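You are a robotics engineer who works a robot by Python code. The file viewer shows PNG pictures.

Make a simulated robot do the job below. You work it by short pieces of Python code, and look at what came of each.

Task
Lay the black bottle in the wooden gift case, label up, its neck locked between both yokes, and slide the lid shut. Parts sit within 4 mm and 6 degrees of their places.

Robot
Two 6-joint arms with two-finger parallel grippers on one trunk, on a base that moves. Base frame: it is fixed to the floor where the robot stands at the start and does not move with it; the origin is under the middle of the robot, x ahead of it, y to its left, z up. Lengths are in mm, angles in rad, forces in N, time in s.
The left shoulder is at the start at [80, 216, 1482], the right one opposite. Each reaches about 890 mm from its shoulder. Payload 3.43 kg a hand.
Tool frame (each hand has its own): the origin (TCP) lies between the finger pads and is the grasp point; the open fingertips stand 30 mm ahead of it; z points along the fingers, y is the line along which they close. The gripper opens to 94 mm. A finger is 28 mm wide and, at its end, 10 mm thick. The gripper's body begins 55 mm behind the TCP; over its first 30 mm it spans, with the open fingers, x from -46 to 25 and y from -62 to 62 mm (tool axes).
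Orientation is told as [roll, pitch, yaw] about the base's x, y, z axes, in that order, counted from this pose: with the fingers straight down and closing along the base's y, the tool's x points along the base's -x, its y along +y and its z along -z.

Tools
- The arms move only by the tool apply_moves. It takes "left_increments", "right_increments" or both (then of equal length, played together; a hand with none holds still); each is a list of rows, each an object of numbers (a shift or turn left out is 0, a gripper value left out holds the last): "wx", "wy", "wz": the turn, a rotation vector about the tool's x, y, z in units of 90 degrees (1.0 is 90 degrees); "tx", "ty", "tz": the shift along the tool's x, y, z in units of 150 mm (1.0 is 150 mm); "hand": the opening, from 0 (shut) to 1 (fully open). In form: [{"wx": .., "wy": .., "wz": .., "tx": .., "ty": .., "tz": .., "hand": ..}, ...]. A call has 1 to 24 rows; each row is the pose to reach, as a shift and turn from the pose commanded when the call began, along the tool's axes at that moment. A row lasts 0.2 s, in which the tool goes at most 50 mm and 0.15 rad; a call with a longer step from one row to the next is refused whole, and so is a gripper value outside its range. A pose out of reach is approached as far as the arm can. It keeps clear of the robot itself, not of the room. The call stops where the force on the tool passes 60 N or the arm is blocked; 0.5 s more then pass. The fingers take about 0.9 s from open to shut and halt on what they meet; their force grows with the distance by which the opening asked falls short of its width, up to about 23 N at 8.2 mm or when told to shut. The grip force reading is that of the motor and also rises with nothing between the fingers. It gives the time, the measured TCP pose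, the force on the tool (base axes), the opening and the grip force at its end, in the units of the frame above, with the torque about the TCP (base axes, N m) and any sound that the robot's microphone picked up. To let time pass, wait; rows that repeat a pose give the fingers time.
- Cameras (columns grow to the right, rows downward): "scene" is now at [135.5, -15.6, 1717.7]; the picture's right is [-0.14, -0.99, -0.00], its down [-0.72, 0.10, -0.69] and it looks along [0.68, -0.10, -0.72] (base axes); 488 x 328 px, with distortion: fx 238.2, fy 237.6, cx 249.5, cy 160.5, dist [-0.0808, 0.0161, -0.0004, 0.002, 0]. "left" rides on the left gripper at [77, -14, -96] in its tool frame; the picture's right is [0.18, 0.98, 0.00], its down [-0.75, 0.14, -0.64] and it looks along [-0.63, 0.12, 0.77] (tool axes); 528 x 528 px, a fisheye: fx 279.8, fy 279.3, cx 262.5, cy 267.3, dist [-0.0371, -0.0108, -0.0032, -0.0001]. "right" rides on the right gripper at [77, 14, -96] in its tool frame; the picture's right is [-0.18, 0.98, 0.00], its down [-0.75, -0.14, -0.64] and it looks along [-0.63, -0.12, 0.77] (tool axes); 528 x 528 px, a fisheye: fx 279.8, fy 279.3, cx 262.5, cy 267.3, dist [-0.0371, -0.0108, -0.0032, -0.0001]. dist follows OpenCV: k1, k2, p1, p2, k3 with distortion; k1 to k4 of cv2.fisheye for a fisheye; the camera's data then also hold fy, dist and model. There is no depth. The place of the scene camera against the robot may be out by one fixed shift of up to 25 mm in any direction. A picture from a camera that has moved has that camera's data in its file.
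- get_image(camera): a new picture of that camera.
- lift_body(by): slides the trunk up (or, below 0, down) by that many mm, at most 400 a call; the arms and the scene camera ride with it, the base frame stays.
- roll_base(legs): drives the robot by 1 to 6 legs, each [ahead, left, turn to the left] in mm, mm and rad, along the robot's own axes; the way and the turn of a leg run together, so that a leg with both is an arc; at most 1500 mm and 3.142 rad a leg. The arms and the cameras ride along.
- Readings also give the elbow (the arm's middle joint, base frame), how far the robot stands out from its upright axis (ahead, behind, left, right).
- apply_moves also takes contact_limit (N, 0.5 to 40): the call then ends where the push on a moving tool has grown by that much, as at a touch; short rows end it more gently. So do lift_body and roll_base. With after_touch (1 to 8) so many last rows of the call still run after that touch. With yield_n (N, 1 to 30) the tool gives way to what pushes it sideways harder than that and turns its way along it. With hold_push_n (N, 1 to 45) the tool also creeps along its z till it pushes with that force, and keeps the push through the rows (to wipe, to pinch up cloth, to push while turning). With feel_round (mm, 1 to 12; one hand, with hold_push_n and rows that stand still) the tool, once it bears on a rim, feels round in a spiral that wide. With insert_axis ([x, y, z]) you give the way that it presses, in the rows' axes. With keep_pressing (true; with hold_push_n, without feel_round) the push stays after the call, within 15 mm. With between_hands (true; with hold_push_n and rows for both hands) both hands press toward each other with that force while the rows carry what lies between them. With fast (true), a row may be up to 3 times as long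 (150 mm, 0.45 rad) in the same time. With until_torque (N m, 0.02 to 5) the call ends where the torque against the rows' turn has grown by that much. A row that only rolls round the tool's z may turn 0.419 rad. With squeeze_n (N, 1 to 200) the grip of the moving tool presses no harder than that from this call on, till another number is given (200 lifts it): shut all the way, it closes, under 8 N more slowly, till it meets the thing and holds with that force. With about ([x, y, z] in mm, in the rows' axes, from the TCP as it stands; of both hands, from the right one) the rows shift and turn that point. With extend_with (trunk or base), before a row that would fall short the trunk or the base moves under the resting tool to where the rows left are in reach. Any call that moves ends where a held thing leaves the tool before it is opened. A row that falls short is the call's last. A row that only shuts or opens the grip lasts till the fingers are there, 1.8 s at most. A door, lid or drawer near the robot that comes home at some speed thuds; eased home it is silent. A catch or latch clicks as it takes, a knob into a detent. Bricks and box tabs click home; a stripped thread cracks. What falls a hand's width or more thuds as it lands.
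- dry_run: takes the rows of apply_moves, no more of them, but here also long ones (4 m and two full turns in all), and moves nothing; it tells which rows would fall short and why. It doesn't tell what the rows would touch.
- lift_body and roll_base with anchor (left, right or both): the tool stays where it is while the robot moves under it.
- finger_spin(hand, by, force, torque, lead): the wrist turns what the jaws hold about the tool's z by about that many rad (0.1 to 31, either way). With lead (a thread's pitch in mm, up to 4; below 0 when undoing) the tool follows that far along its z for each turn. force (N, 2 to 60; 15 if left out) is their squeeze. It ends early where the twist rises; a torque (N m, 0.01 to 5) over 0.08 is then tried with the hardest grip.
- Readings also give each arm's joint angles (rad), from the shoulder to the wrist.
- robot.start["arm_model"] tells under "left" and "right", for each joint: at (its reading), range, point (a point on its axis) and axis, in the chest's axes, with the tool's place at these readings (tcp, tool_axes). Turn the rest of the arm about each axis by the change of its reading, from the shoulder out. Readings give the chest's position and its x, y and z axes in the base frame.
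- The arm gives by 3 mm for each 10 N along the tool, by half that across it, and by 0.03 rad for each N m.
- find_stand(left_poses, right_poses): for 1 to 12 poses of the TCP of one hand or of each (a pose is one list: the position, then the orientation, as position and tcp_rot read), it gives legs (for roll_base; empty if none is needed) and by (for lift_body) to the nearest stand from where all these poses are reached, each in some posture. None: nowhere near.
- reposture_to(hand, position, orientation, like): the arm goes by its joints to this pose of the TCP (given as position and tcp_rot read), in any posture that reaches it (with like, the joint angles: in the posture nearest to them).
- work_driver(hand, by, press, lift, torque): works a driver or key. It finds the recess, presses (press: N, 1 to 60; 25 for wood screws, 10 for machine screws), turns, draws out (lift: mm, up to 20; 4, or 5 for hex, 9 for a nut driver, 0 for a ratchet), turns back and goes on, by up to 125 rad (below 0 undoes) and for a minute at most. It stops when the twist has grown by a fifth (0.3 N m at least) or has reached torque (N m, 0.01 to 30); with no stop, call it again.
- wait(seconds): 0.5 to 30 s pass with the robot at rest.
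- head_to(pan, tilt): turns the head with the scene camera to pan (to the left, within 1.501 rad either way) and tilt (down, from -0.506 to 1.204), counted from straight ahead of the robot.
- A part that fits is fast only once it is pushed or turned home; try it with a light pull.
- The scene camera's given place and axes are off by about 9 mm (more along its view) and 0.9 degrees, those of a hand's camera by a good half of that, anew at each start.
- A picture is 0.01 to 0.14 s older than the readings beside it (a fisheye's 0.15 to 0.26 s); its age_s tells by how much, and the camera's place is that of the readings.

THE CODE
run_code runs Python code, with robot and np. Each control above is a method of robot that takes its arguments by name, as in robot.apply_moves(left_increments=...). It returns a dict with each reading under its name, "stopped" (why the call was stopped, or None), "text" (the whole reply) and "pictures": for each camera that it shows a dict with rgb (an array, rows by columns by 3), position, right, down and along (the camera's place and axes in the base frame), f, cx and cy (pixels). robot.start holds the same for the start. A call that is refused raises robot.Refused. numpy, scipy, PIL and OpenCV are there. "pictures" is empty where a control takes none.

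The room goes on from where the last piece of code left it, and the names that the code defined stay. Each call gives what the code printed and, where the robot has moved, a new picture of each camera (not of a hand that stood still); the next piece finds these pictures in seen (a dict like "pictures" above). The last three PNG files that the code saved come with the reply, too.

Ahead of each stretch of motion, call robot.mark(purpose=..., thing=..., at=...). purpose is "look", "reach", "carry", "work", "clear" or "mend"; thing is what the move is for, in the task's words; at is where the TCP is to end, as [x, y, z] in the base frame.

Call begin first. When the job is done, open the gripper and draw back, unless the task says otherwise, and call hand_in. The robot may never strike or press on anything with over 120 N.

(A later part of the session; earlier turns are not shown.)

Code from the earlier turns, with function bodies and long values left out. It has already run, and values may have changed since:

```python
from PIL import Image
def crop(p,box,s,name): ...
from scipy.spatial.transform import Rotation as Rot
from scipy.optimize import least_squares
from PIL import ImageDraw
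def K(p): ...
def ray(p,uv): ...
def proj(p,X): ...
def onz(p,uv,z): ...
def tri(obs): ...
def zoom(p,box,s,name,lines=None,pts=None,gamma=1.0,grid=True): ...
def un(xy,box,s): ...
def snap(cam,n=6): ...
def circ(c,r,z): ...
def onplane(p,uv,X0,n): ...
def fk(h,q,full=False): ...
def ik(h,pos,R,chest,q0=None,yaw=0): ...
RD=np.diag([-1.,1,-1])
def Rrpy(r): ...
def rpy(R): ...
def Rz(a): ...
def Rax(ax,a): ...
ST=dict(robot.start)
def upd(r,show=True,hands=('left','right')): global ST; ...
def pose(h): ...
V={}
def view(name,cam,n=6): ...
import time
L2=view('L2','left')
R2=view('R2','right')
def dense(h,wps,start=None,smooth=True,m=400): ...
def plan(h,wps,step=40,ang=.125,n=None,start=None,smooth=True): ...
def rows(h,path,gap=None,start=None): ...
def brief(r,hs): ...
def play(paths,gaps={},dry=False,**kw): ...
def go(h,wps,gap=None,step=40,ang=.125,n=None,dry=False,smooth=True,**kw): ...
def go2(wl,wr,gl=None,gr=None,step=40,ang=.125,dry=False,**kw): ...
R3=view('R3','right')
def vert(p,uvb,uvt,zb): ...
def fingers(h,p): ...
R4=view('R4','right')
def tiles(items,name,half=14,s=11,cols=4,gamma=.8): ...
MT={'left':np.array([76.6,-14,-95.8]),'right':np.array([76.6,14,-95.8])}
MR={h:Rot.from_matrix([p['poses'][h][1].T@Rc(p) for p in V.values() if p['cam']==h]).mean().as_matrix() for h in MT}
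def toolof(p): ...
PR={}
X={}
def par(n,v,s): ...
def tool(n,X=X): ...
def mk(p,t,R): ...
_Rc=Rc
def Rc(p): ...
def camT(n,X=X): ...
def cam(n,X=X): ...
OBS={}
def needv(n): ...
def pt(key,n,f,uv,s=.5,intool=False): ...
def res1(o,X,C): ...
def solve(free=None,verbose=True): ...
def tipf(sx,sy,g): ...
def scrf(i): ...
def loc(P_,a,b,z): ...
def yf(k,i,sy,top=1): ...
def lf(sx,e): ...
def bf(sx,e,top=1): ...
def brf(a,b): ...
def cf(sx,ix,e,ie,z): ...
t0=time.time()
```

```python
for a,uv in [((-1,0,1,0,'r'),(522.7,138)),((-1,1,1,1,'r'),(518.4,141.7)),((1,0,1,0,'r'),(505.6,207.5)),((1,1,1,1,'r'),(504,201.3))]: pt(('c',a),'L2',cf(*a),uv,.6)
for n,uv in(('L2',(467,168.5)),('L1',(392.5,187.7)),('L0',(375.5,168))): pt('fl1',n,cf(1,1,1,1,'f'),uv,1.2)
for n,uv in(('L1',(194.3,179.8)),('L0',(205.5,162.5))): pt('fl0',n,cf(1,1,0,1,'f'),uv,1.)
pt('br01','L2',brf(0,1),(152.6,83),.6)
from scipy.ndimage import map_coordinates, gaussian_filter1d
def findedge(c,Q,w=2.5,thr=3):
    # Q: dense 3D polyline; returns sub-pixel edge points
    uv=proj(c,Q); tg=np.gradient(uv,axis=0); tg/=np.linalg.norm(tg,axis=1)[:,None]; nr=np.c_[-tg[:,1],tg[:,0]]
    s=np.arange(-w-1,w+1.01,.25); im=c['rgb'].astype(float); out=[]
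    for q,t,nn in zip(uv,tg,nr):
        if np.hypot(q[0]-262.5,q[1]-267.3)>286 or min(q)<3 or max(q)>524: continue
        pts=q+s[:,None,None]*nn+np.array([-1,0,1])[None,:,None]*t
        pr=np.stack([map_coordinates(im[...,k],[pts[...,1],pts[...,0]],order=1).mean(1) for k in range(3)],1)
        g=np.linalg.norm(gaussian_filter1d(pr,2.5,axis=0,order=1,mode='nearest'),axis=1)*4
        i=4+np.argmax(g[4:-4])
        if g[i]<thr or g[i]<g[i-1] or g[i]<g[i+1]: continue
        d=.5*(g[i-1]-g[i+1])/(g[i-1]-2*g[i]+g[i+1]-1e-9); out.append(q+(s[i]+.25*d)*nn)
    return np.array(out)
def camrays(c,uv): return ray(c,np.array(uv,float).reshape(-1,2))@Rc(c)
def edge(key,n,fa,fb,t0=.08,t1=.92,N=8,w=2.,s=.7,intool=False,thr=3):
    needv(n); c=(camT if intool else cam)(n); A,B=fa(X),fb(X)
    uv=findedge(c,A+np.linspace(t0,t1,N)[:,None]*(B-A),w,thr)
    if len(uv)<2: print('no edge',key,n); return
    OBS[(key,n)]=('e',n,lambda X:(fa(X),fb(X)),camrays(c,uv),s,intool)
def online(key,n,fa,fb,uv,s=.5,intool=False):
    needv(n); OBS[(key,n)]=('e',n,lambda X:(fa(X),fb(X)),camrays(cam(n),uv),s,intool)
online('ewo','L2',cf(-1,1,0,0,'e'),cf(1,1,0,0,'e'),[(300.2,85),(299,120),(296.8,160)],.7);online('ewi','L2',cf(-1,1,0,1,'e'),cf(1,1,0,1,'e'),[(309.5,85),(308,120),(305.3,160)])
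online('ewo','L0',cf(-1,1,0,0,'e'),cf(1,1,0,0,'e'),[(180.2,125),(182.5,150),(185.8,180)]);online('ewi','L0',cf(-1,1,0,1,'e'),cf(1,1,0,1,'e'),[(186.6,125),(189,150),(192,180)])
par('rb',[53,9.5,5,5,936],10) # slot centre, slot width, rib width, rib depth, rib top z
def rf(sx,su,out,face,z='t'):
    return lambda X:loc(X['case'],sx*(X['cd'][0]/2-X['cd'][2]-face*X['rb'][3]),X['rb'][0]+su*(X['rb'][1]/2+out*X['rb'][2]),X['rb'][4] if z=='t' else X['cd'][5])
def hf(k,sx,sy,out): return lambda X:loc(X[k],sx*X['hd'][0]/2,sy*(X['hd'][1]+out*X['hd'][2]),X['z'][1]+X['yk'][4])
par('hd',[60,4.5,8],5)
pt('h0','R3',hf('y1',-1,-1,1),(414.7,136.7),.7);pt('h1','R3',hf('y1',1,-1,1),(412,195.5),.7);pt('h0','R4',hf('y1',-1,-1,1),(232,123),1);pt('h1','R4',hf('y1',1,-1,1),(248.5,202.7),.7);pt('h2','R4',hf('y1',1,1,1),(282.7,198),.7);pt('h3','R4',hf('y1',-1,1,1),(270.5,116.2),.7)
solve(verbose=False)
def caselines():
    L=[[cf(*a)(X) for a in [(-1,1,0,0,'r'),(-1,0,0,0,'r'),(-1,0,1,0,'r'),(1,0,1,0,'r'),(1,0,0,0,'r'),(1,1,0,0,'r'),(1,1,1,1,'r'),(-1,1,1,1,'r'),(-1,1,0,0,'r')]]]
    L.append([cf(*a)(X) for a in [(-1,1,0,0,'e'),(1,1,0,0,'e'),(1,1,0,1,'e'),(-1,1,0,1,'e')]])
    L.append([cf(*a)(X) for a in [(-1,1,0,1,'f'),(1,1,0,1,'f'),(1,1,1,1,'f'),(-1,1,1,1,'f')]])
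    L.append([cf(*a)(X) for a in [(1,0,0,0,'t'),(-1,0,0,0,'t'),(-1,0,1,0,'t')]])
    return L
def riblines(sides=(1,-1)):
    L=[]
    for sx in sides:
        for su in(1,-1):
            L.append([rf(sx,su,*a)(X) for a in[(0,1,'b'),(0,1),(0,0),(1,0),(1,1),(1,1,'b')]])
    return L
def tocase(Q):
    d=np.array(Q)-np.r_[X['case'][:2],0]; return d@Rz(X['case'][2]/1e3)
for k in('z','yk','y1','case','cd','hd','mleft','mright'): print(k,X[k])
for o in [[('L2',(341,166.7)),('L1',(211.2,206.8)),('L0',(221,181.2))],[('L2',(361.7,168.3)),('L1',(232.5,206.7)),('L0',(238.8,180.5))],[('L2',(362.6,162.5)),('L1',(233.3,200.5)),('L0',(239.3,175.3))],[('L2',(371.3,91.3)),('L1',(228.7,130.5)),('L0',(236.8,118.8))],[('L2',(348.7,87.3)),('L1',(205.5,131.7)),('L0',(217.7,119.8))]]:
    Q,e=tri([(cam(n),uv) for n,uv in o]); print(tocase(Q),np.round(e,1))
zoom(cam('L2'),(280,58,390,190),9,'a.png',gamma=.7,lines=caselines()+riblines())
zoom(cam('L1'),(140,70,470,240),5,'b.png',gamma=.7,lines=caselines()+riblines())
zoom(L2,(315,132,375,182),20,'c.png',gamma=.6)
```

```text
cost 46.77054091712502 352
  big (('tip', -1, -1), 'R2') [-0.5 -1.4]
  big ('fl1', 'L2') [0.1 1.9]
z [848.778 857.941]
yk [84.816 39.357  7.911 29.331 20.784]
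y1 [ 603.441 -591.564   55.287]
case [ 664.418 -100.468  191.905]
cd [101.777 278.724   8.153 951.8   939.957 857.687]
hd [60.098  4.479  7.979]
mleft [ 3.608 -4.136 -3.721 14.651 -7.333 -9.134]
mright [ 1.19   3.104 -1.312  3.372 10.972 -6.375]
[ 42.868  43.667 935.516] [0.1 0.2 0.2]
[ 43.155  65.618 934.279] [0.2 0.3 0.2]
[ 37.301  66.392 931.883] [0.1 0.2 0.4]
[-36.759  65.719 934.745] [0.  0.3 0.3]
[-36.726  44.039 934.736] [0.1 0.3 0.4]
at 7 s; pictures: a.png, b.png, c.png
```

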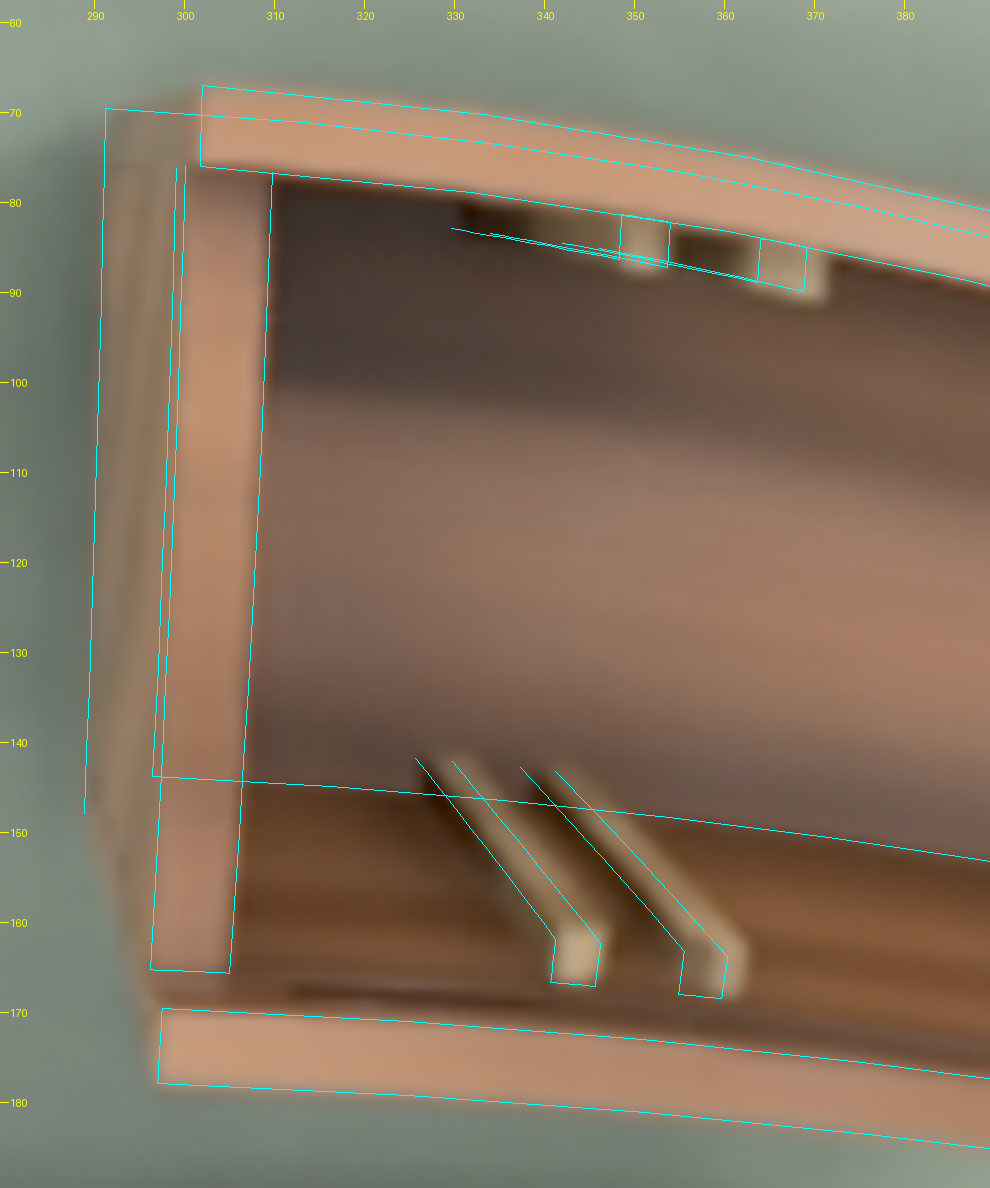

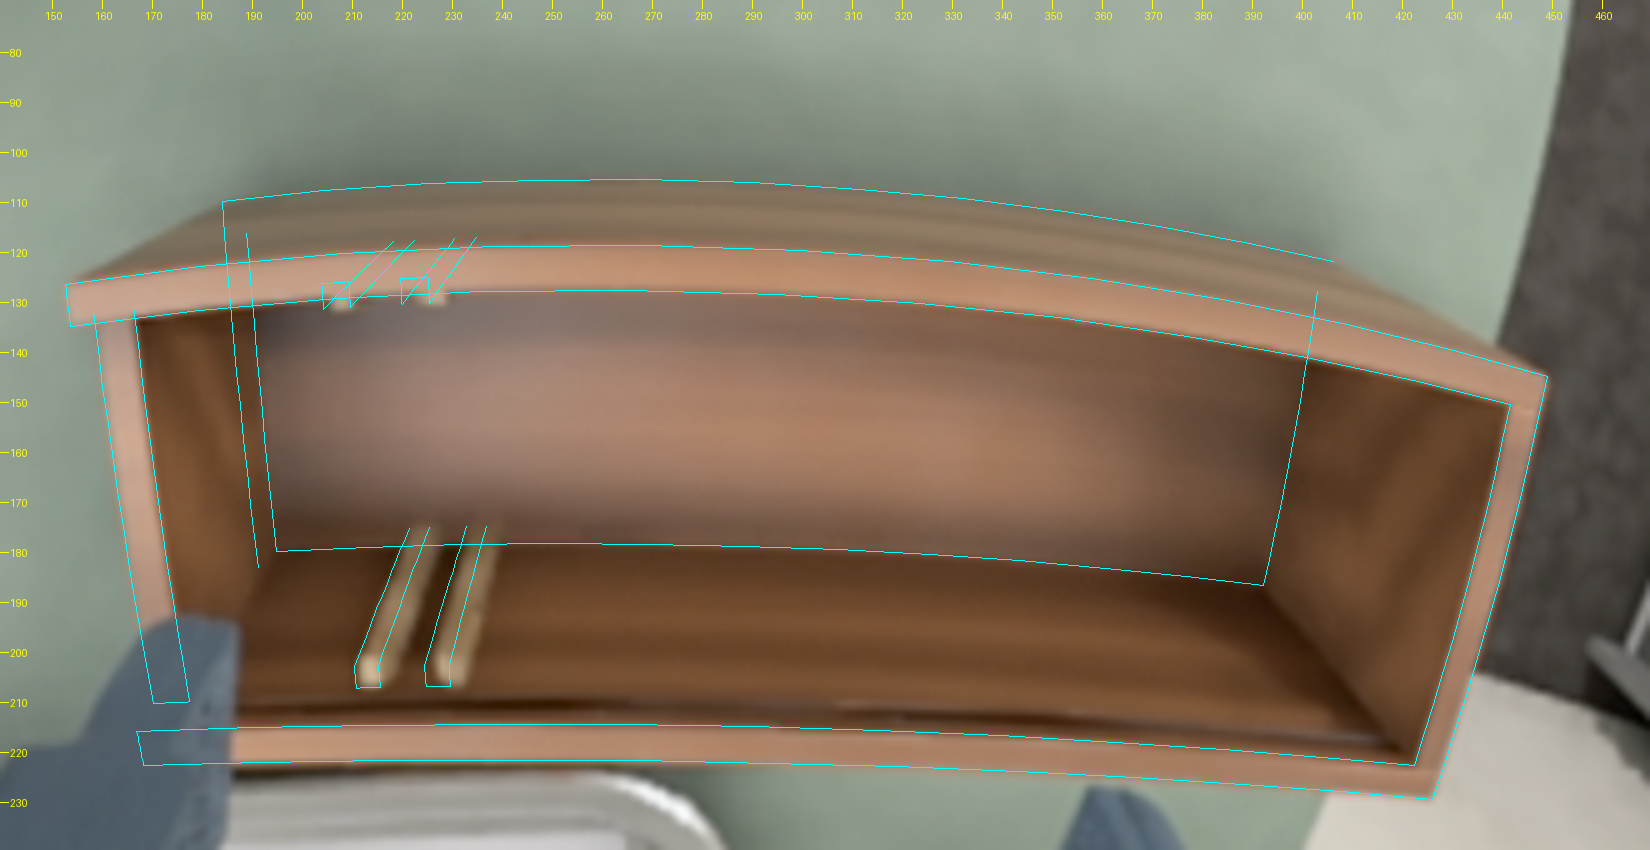

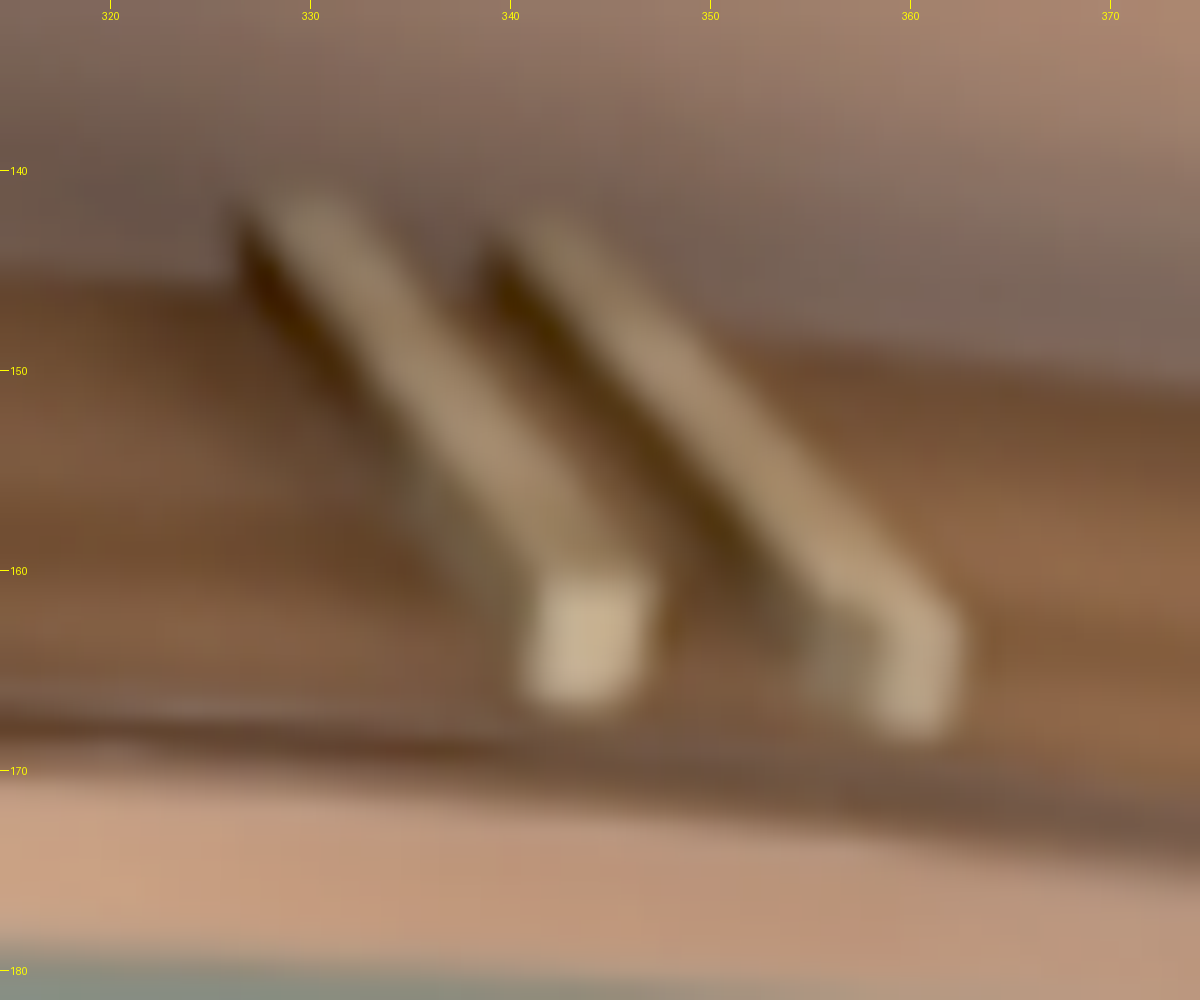

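```python
par('rb',[54.8,9.6,6,6,934.5],np.array([1,.5,.5,.5,2]))
print(tool('R4')[0],rpy(tool('R4')[1]))
meas=pose
CMD={'right':(np.array([625.8,-593.4,963.6]),Rrpy([-.005,.001,.067])),'left':(tool('L2')[0],RD.copy())}
def view(name,cam_,n=6):
    time.sleep(.3); p=snap(cam_,n); p['cam']=cam_
    p['poses']={h:meas(h) for h in('left','right')}; p['gap']={h:ST[h+'_finger_gap'] for h in('left','right')}
    V[name]=p
    if cam_!='scene':
        t,R=tool(name); print(name,'tool',t.round(1),rpy(R).round(4),'cmd',CMD[cam_][0].round(1),rpy(CMD[cam_][1]).round(4))
    return p
def pose(h): return CMD[h]
def play(paths,gaps={},dry=False,**kw):
    n=len(next(iter(paths.values())))
    k=int(np.ceil(n/24)); cuts=np.linspace(0,n,k+1).round().astype(int)
    if dry:
        idx=np.unique(np.linspace(0,n-1,min(n,24)).round().astype(int))
        r=robot.dry_run(**{h+'_increments':rows(h,[p[i] for i in idx]) for h,p in paths.items()}); print(n,'rows;',r['text']); return r
    for a,b in zip(cuts[:-1],cuts[1:]):
        args={}
        for h,p in paths.items():
            g=gaps.get(h); g=g[a:b] if isinstance(g,(list,np.ndarray)) else g
            args[h+'_increments']=rows(h,p[a:b],g)
        r=upd(robot.apply_moves(**args,**kw),False)
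        for h,p in paths.items(): CMD[h]=meas(h) if r['stopped'] else (np.array(p[b-1][0],float),p[b-1][1])
        if r['stopped']: break
    brief(r,paths.keys()); return r
def grip(h,g,**kw): return play({h:[CMD[h]]},{h:g},**kw)
G1=loc(X['y1'],17,0,910.5); Ry=Rz(X['y1'][2]/1e3)@RD
robot.mark(purpose='reach',thing='lower yoke',at=G1.round(0).tolist())
r=go('right',[(G1+[0,0,25],Ry),(G1,Ry)],gap=24,step=20)
R5=view('R5','right')
def ylines(k): 
    return [[yf(k,*a)(X) for a in[(0,-1),(0,1),(1,1),(1,-1),(0,-1)]],[yf(k,*a)(X) for a in[(2,-1),(2,1),(3,1),(3,-1),(2,-1)]],[yf(k,*a)(X) for a in[(0,-1),(0,-1,0),(0,1,0),(0,1)]]]
zoom(cam('R5'),(180,70,340,290),6,'a.png',lines=ylines('y1'))
```

```text
[ 625.633 -592.964  962.899] [-0.006 -0.002  0.07 ]
t 8.4 stopped: None
right position=[620.3, -589.9, 911.0] tcp_rot=[0.001, 0.002, 0.053] force=[0.2, 0.2, 1.6] torque=[0.0, -0.07, 0.0] finger_gap=24.2 grip_force=0.0 joint angles=[0.506, 0.539, 0.0, 1.134, 0.002, -1.676, -0.559]
  >> right joints allow a turn about the tool's z of: [3.491, -2.443]
R5 tool [ 620.2 -589.6  911.7] [0.001 0.001 0.054] cmd [ 620.4 -590.6  910.5] [0.    0.    0.055]
at 8 s; pictures: scene, right, a.png
```

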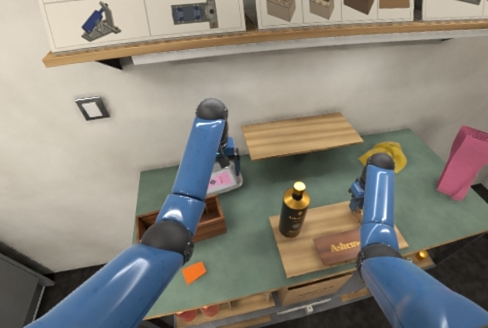

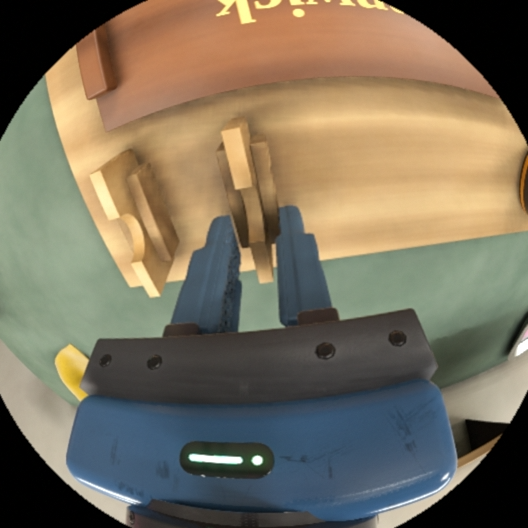

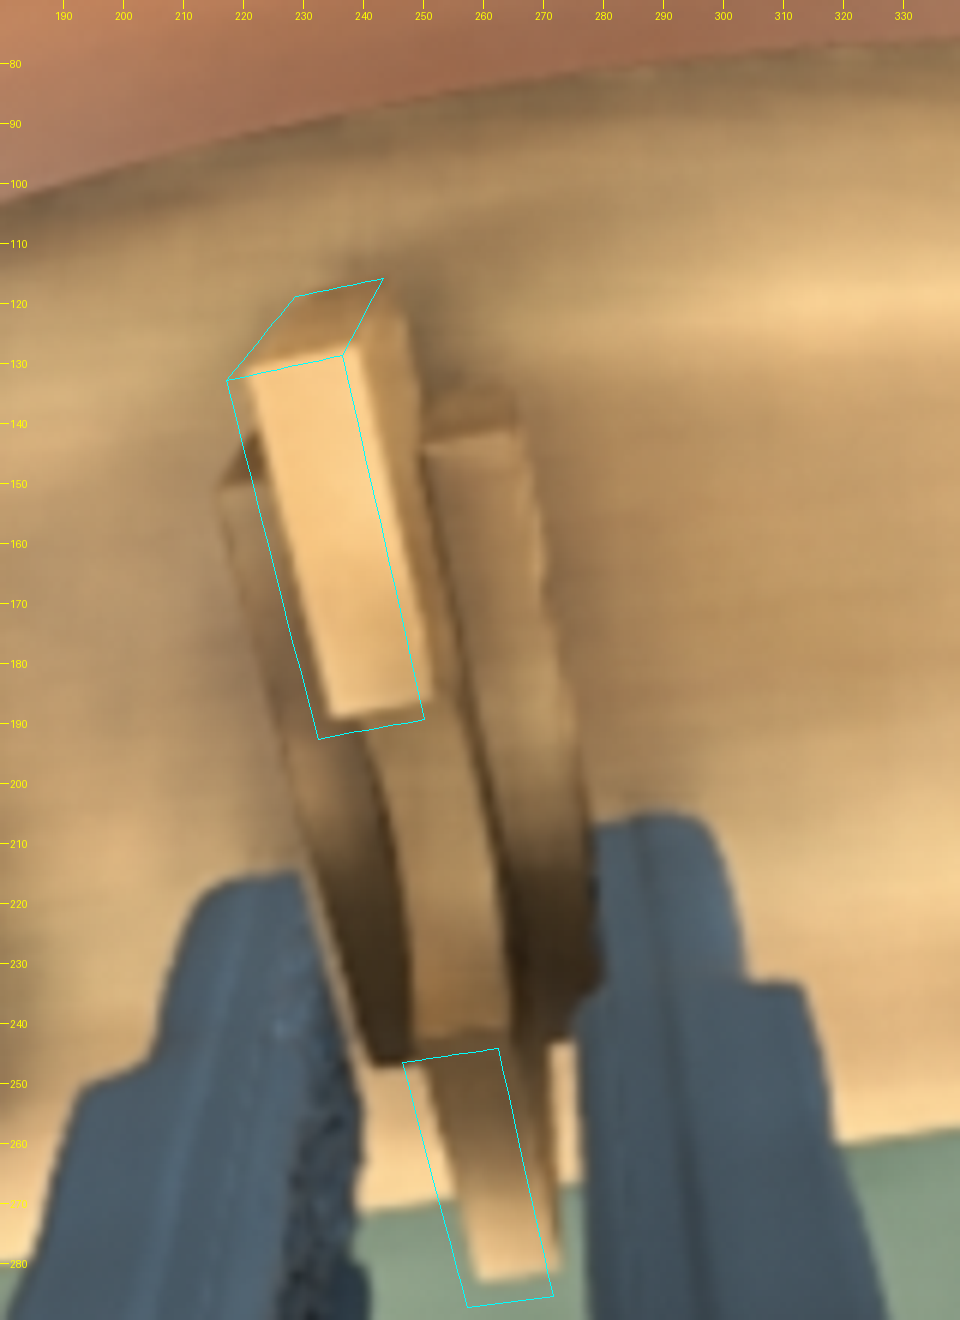

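```python
for j,uv in enumerate([(220.3,130.5),(239,126.7),(234.7,189.4),(251.8,186),(249,242.5),(264.3,240.3),(259,283.3),(273.2,281.3)]): pt(('y1',j),'R5',yf('y1',j//2,(-1,1)[j%2]),uv,.6)
pt(('tip',1,-1),'R5',tipf(1,-1,24.1),(229.6,214.4),.5,True)
solve()
print(tool('R5')[0],rpy(tool('R5')[1]),[ (k,X[k].round(1)) for k in X if k[0]=='v'])
c=cam('R5')
tiles([(R5,proj(c,f(X))) for f in [yf('y2',j//2,(-1,1)[j%2]) for j in range(8)]+[lf(1,0),bf(1,0),bf(1,1),brf(0,0)]],'a.png')
```

```text
cost 55.95913722764668 376
mleft [ 3.54 -4.21 -3.79 14.37 -6.86 -9.42] +- [0.6 0.3 0.8 1.6 2.6 2.4]
mright [ 1.1   3.14 -1.4   3.82 11.89 -6.87] +- [0.5 0.3 0.8 1.6 2.5 2. ]
mscene [0. 0. 0. 0. 0. 0.] +- [12. 12. 12. 10. 10. 10.]
tip [13.07 30.13  0.47] +- [0.2 0.5 0.2]
scr [ 23.36 -62.54  21.45  39.14] +- [0.6 0.8 0.2 0.4]
z [848.6 856.3] +- [6.3 1.2]
yk [85.12 39.38  7.9  29.45 20.75] +- [0.4 0.7 0.1 0.2 0.9]
y1 [ 603.49 -591.04   56.51] +- [0.6 0.3 3. ]
y2 [ 607.39 -661.32   55.7 ] +- [0.6 0.3 3.8]
lid [ 502.14 -666.02   56.52] +- [0.6 0.5 3.7]
ld [ 92.45 270.04 874.56  48.78  12.68  12.03   2.41] +- [0.6 1.8 1.2 0.4 0.3 0.7 0.3]
brd [ 675.29 -707.15   58.06] +- [0.9 0.6 2.4]
bd [219.23 440.05] +- [1.  1.2]
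case [ 664.4  -100.45  192.1 ] +- [0.8 0.5 2.5]
cd [101.8  278.84   8.16 951.78 939.86 857.59] +- [0.6 1.3 0.2 1.4 1.7 2.3]
rb [ 54.8   9.6   6.    6.  934.5] +- [1.  0.5 0.5 0.5 2. ]
hd [60.44  4.52  8.02] +- [0.6 3.5 3.5]
  big (('tip', -1, -1), 'R2') [-0.6 -1.4]
  big ('fl1', 'L2') [0.  1.9]
[ 620.621 -589.906  912.631] [0.001 0.001 0.054] [('vR3', array([ 0.1, -0.5, -0.3, -0.7,  0.3, -0.1])), ('vR4', array([-0.4,  0.8, -0.7,  0.5,  0.2, -0.1])), ('vR2', array([0., 0., 0., 0., 0., 0.])), ('vL2', array([-0.3,  0.3, -0.4, -0.4,  0. ,  0.1])), ('vL0', array([ 0. , -0.1,  0.6,  0.1, -0. ,  0. ])), ('vR0', array([-0.,  0., -0., -0.,  0.,  0.])), ('vL1', array([ 0.2, -0.2, -0.2, -0.3, -0.2, -0.1])), ('vR5', array([ 0.4, -0.3,  1. , -0. , -0.2, -0.1]))]
at 8 s; pictures: a.png
```

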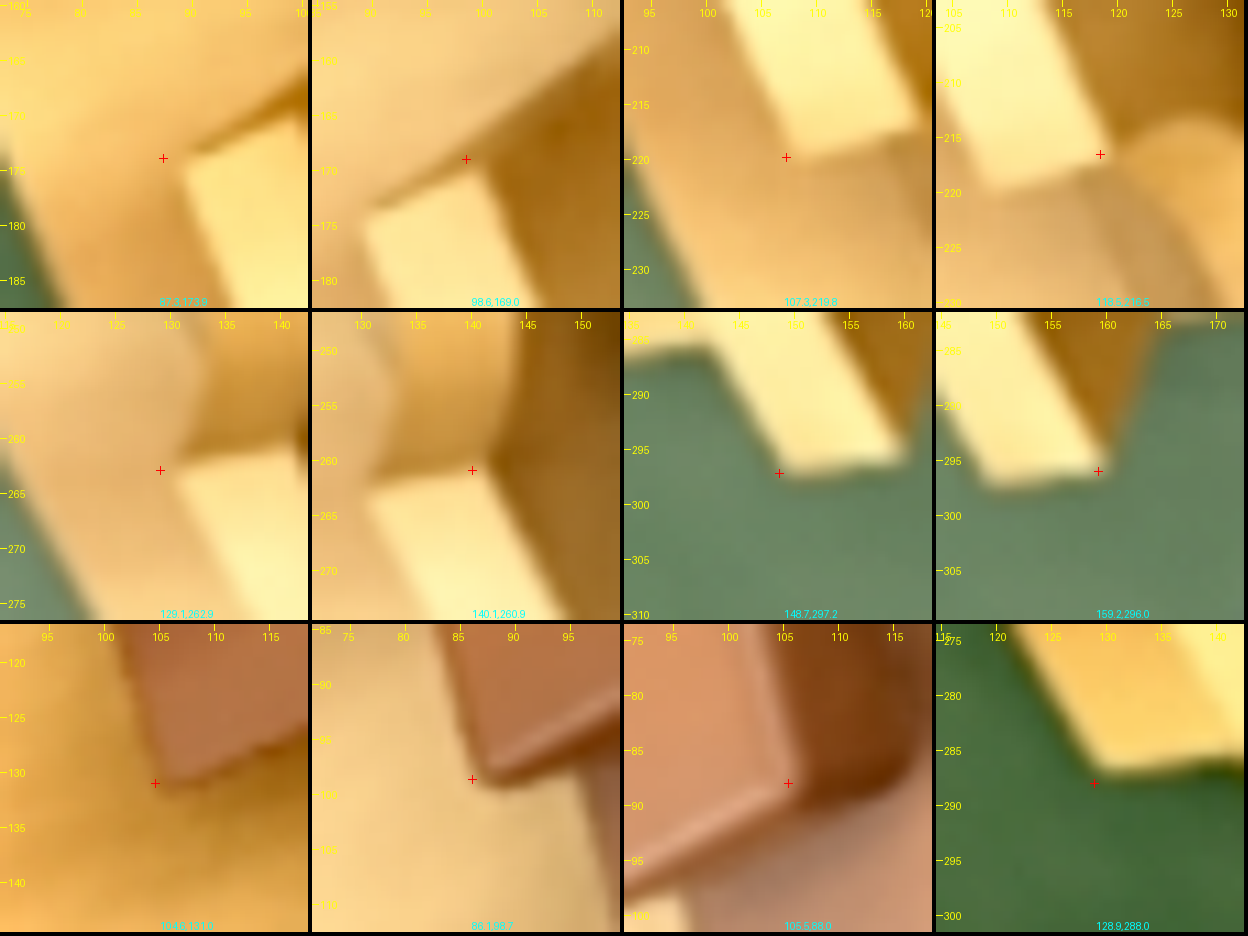

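```python
for j,uv in enumerate([(89,174.3),(99.8,169.7),(108.2,220.5),(119.8,217.2),(130,262.5),(141.5,260.7),(149,297.8),(160.2,296.3)]): pt(('y2',j),'R5',yf('y2',j//2,(-1,1)[j%2]),uv,.6)
pt('l+0','R5',lf(1,0),(105.7,131.8));pt('br00','R5',brf(0,0),(129.4,287.7));pt(('bar',2),'R5',bf(1,0),(87,99.3),.8);pt(('bar',3),'R5',bf(1,1),(106.7,89.3),.8)
VS=np.array([.7,.7,.7,1.2,1.2,1.2])
def needv(n):
    if 'v'+n not in X: par('v'+n,np.zeros(6),VS)
for k in X:
    if k[0]=='v': PR[k]=(np.zeros(6),VS)
solve()
t,R=tool('R5'); print(t, (loc(X['y1'],0,0,X['z'][1])-t)@R)
robot.mark(purpose='reach',thing='lower yoke',at=[620,-590,909])
r=play({'right':[(G1+[0,0,-3],Ry)]*2},{'right':[18,0]})
R6=view('R6','right')
zoom(cam('R6'),(180,70,340,290),6,'a.png',lines=ylines('y1'))
```

```text
cost 53.926287433005456 400
mleft [ 3.45 -4.3  -3.8  13.78 -6.25 -9.68] +- [0.6 0.3 0.8 1.7 2.7 2.5]
mright [ 1.03  3.19 -1.41  4.17 12.39 -6.8 ] +- [0.5 0.3 0.8 1.6 2.5 2.1]
mscene [0. 0. 0. 0. 0. 0.] +- [12. 12. 12. 10. 10. 10.]
tip [13.06 30.14  0.46] +- [0.2 0.5 0.2]
scr [ 23.19 -62.45  21.49  39.23] +- [0.6 0.8 0.2 0.4]
z [849.25 855.8 ] +- [6.4 1.3]
yk [85.39 39.38  7.96 29.47 20.8 ] +- [0.4 0.6 0.1 0.2 0.9]
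y1 [ 603.7  -591.02   56.45] +- [0.7 0.5 3.1]
y2 [ 607.77 -661.34   55.05] +- [0.7 0.5 3.5]
lid [ 502.3  -666.09   56.8 ] +- [0.7 0.6 3.8]
ld [ 92.71 270.23 873.97  48.89  12.71  12.07   2.4 ] +- [0.6 2.  1.3 0.4 0.3 0.6 0.3]
brd [ 675.51 -707.22   58.67] +- [0.9 0.7 2.5]
bd [219.38 440.3 ] +- [1.1 1.3]
case [ 664.19 -100.31  192.17] +- [0.9 0.6 2.7]
cd [101.63 278.5    8.15 952.16 940.59 858.06] +- [0.7 1.7 0.2 1.8 2.  2.7]
rb [ 54.8   9.6   6.    6.  934.5] +- [1.  0.5 0.5 0.5 2. ]
hd [60.47  4.53  8.03] +- [0.6 3.5 3.5]
  big (('tip', -1, -1), 'R2') [-0.6 -1.4]
  big ('fl1', 'L2') [0.  1.9]
[ 620.295 -589.839  913.105] [16.563 -0.372 57.322]
t 9.1 stopped: None
right position=[619.8, -589.4, 910.9] tcp_rot=[-0.001, 0.002, 0.053] force=[-1.6, 1.0, 7.8] torque=[0.05, -0.03, 0.04] finger_gap=7.5 grip_force=23.1 joint angles=[0.504, 0.539, 0.0, 1.131, 0.0, -1.672, -0.56]
  >> right joints allow a turn about the tool's z of: [3.491, -2.443]
R6 tool [ 619.9 -589.5  911.6] [-0.001  0.001  0.053] cmd [ 620.4 -590.6  907.5] [0.    0.    0.055]
at 9 s; pictures: scene, right, a.png
```

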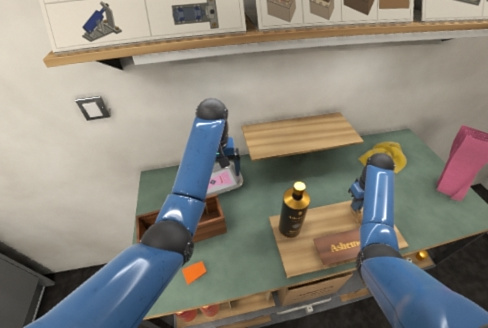

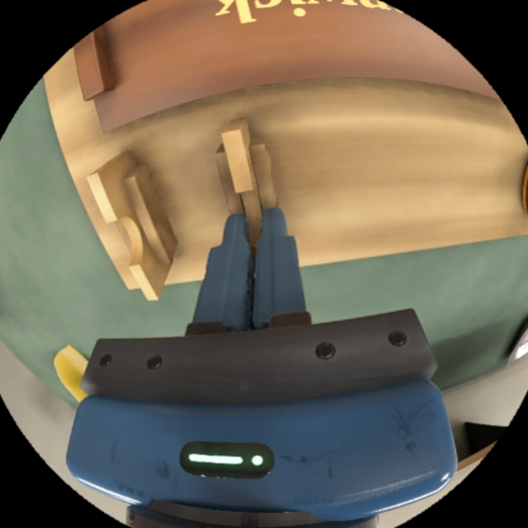

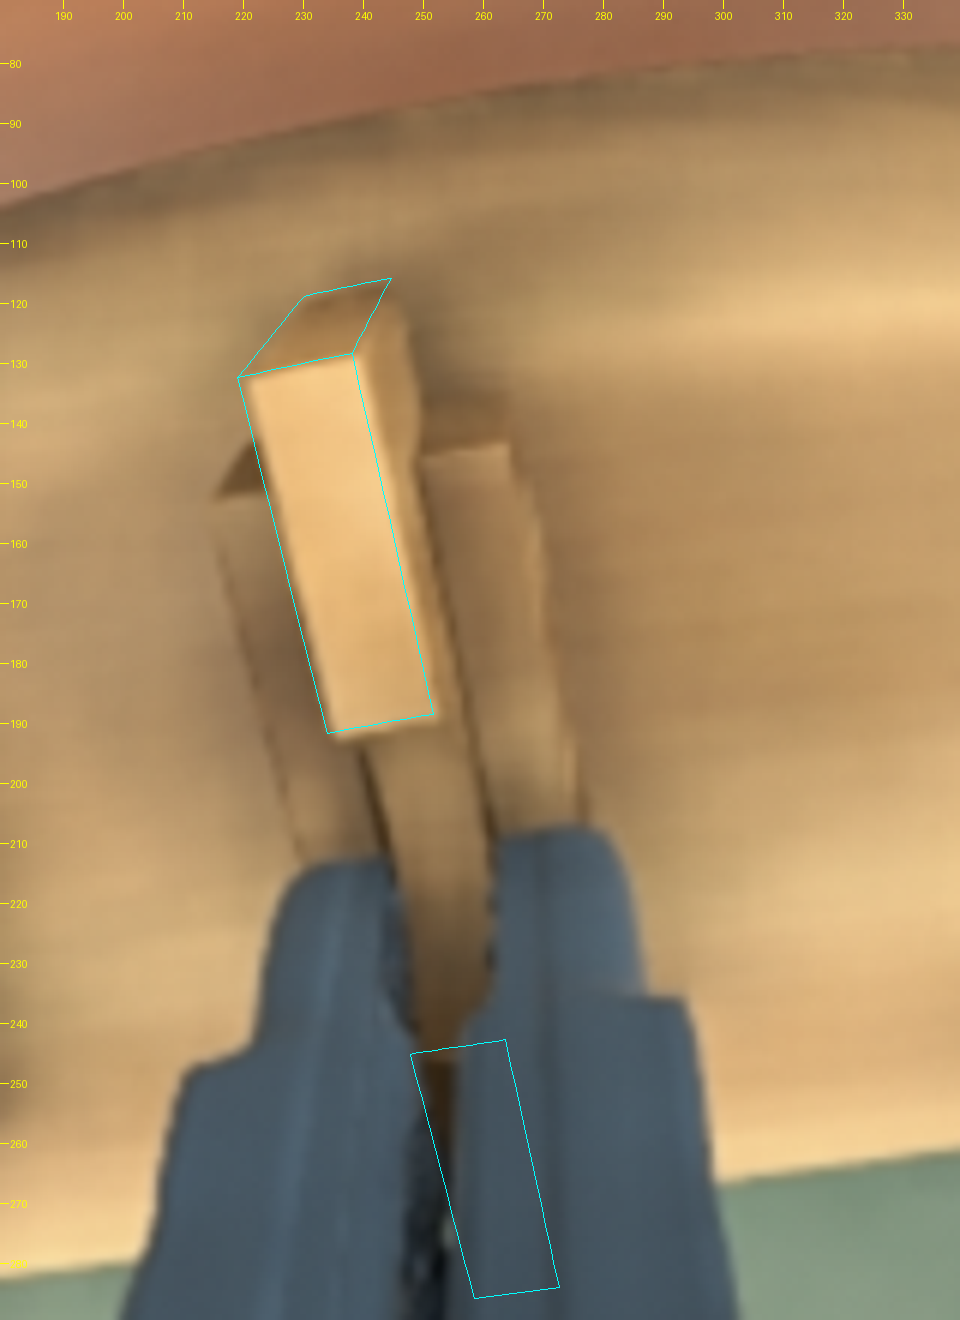

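```python
par('bot',[595,-328],30); par('bt',[39.5,188,205,14,228,16,255],20) # R, shoulder s, neck start, neck r, cap start, cap r, L
def blines(c0=None,ax=None,e1=None):
    b=X['bt']; c0=np.r_[X['bot'],X['z'][1]] if c0 is None else c0; ax=np.array([0,0,1.]) if ax is None else ax
    e1=np.cross(ax,[1,0,0.]); e1/=np.linalg.norm(e1); e2=np.cross(ax,e1); t=np.linspace(0,2*np.pi,37)[:,None]
    return [c0+s*ax+r*(np.cos(t)*e1+np.sin(t)*e2) for s,r in[(0,b[0]),(b[1],b[0]),(b[2],b[3]),(b[4],b[5]),(b[6],b[5])]]
def sil(key,n,uv,ri=0,s=.7,axf=None,intool=False):
    needv(n)
    def f(X,c,d):
        c0,ax=(np.r_[X['bot'],X['z'][1]],np.array([0,0,1.])) if axf is None else axf(X)
        nn=np.cross(d,ax); sn=np.linalg.norm(nn,axis=1); nn/=sn[:,None]; w=c0-c['position']
        dist=np.linalg.norm(w-ax*(w@ax))/sn
        return (np.abs(nn@w)-X['bt'][ri])/dist*c['f']
    OBS[(key,n)]=('g',n,f,camrays(cam(n),uv),s,intool)
def ring(key,n,uv,si,ri,s=.7,axf=None,intool=False):
    needv(n); t=np.linspace(0,2*np.pi,145)[:,None]
    def f(X,c,d):
        c0,ax=(np.r_[X['bot'],X['z'][1]],np.array([0,0,1.])) if axf is None else axf(X)
        e1=np.cross(ax,[.6,.8,0.]); e1/=np.linalg.norm(e1); e2=np.cross(ax,e1)
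        Q=c0+(0 if si is None else X['bt'][si])*ax+X['bt'][ri]*(np.cos(t)*e1+np.sin(t)*e2)-c['position']; Q/=np.linalg.norm(Q,axis=1)[:,None]
        M=Q[1:]+Q[:-1]; M/=np.linalg.norm(M,axis=1)[:,None]; i=np.argmax(d@M.T,axis=1); nn=np.cross(Q[i],Q[i+1]); nn/=np.linalg.norm(nn,axis=1)[:,None]
        return np.sum(nn*d,1)*c['f']
    OBS[(key,n)]=('g',n,f,camrays(cam(n),uv),s,intool)
sil('bs','L2',[(40,90),(70,80.7),(100,74),(115,20.5),(125,22)]);sil('bs','L0',[(20,145.5),(50,128),(70,118.5),(45,82.7),(70,76.5)]);sil('bs','R4',[(510,196),(525,210)]);sil('bs','R0',[(465.5,353),(476.5,383),(486.5,410),(497.3,332),(508,360),(519,389)])
ring('bb','L2',[(142.2,38),(138.5,52),(130,64)],None,0,1);ring('bb','R4',[(492.5,160),(496,140),(504,127.5)],None,0,1);ring('bb','R0',[(470,327.5),(480,321)],None,0,1);ring('bb','L0',[(91.5,92),(88.5,104)],None,0,1)
ring('bsh','R0',[(497,412),(507,404.5),(517,398)],1,0);ring('bsh','L0',[(12.5,135),(10,147)],1,0)
for n in('S0','S1','S2'): needv(n)
for k,f,uv in[('b01',brf(0,1),(291.5,207)),('b00',brf(0,0),(384,187.5)),('b10',brf(1,0),(415.5,231.3)),('b11',brf(1,1),(310.5,257)),('l1',lf(1,1),(332,225)),('l3',lf(-1,0),(405.7,231)),('c',cf(-1,0,0,0,'r'),(255,205.7)),('c2',cf(1,0,0,0,'r'),(246.1,185.5))]: pt(k,'S0',f,uv,.7)
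solve()
c=cam('S2')
zoom(c,(255,170,345,280),10,'a.png',gamma=.7,lines=blines()+[[brf(0,.5)(X),brf(0,1)(X),brf(1,1)(X),brf(1,.5)(X)]])
zoom(cam('R1'),(420,270,528,470),6,'b.png',gamma=.7,lines=blines())
zoom(cam('L1'),(0,40,130,220),6,'c.png',gamma=.7,lines=blines())
def oncyl(c,uv):
    d=ray(c,uv); o=c['position'][:2]-X['bot']; a=d[:2]@d[:2]; b=o@d[:2]; t=(-b-np.sqrt(b*b-a*(o@o-X['bt'][0]**2)))/a
    Q=c['position']+t*d; return Q,np.degrees(np.arctan2(*(Q[:2]-X['bot'])[::-1]))%360
print(oncyl(cam('R0'),(499.7,355.3)),oncyl(cam('R0'),(513,390)),oncyl(cam('S0'),(318,213)),oncyl(cam('S0'),(323,201.3)))
```

```text
cost 67.78546240837983 476
mleft [ 3.53 -4.33 -3.89 13.67 -6.53 -9.31] +- [0.5 0.3 0.8 1.6 2.4 2.2]
mright [ 1.06  3.2  -1.5   4.83 12.72 -7.87] +- [0.5 0.3 0.8 1.5 2.2 1.8]
mscene [  4.66  -7.3  -14.53   7.54  -0.89  -4.18] +- [6.8 5.8 5.8 5.9 7.3 4.6]
tip [13.08 30.12  0.48] +- [0.2 0.5 0.2]
scr [ 23.06 -62.43  21.56  39.34] +- [0.6 0.8 0.2 0.4]
z [849.66 856.08] +- [6.3 1.1]
yk [85.25 39.38  7.95 29.42 20.81] +- [0.4 0.5 0.1 0.2 0.8]
y1 [ 603.55 -591.24   57.43] +- [0.7 0.4 2.8]
y2 [ 607.71 -661.46   56.15] +- [0.7 0.5 3.3]
lid [ 502.39 -666.31   58.09] +- [0.6 0.5 3.4]
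ld [ 92.56 269.27 874.35  48.83  12.69  12.     2.39] +- [0.6 1.6 1.2 0.4 0.3 0.6 0.3]
brd [ 675.49 -707.32   59.21] +- [0.9 0.7 2.2]
bd [219.35 440.47] +- [0.9 1.1]
case [ 664.12 -100.33  191.85] +- [0.8 0.6 2.4]
cd [101.57 278.38   8.13 952.5  941.16 858.45] +- [0.7 1.5 0.2 1.6 1.9 2.5]
rb [ 54.8   9.6   6.    6.  934.5] +- [1.  0.5 0.5 0.5 2. ]
hd [60.37  4.52  8.02] +- [0.6 3.5 3.5]
bot [ 594.34 -330.02] +- [0.9 0.8]
bt [ 38.6 184.4 205.   14.  228.   16.  255. ] +- [ 0.3  1.  20.  20.  20.  20.  20. ]
  big (('tip', -1, -1), 'R2') [-0.6 -1.4]
  big ('fl1', 'L2') [0.  1.9]
(array([ 555.758, -331.109,  942.896]), np.float64(181.62288460896588)) (array([ 555.745, -330.432, 1021.899]), np.float64(180.61698832591352)) (array([ 555.903, -333.527,  939.74 ]), np.float64(185.21919367780967)) (array([ 556.114, -335.357, 1015.67 ]), np.float64(187.9527826930325))
at 9 s; pictures: a.png, b.png, c.png
```

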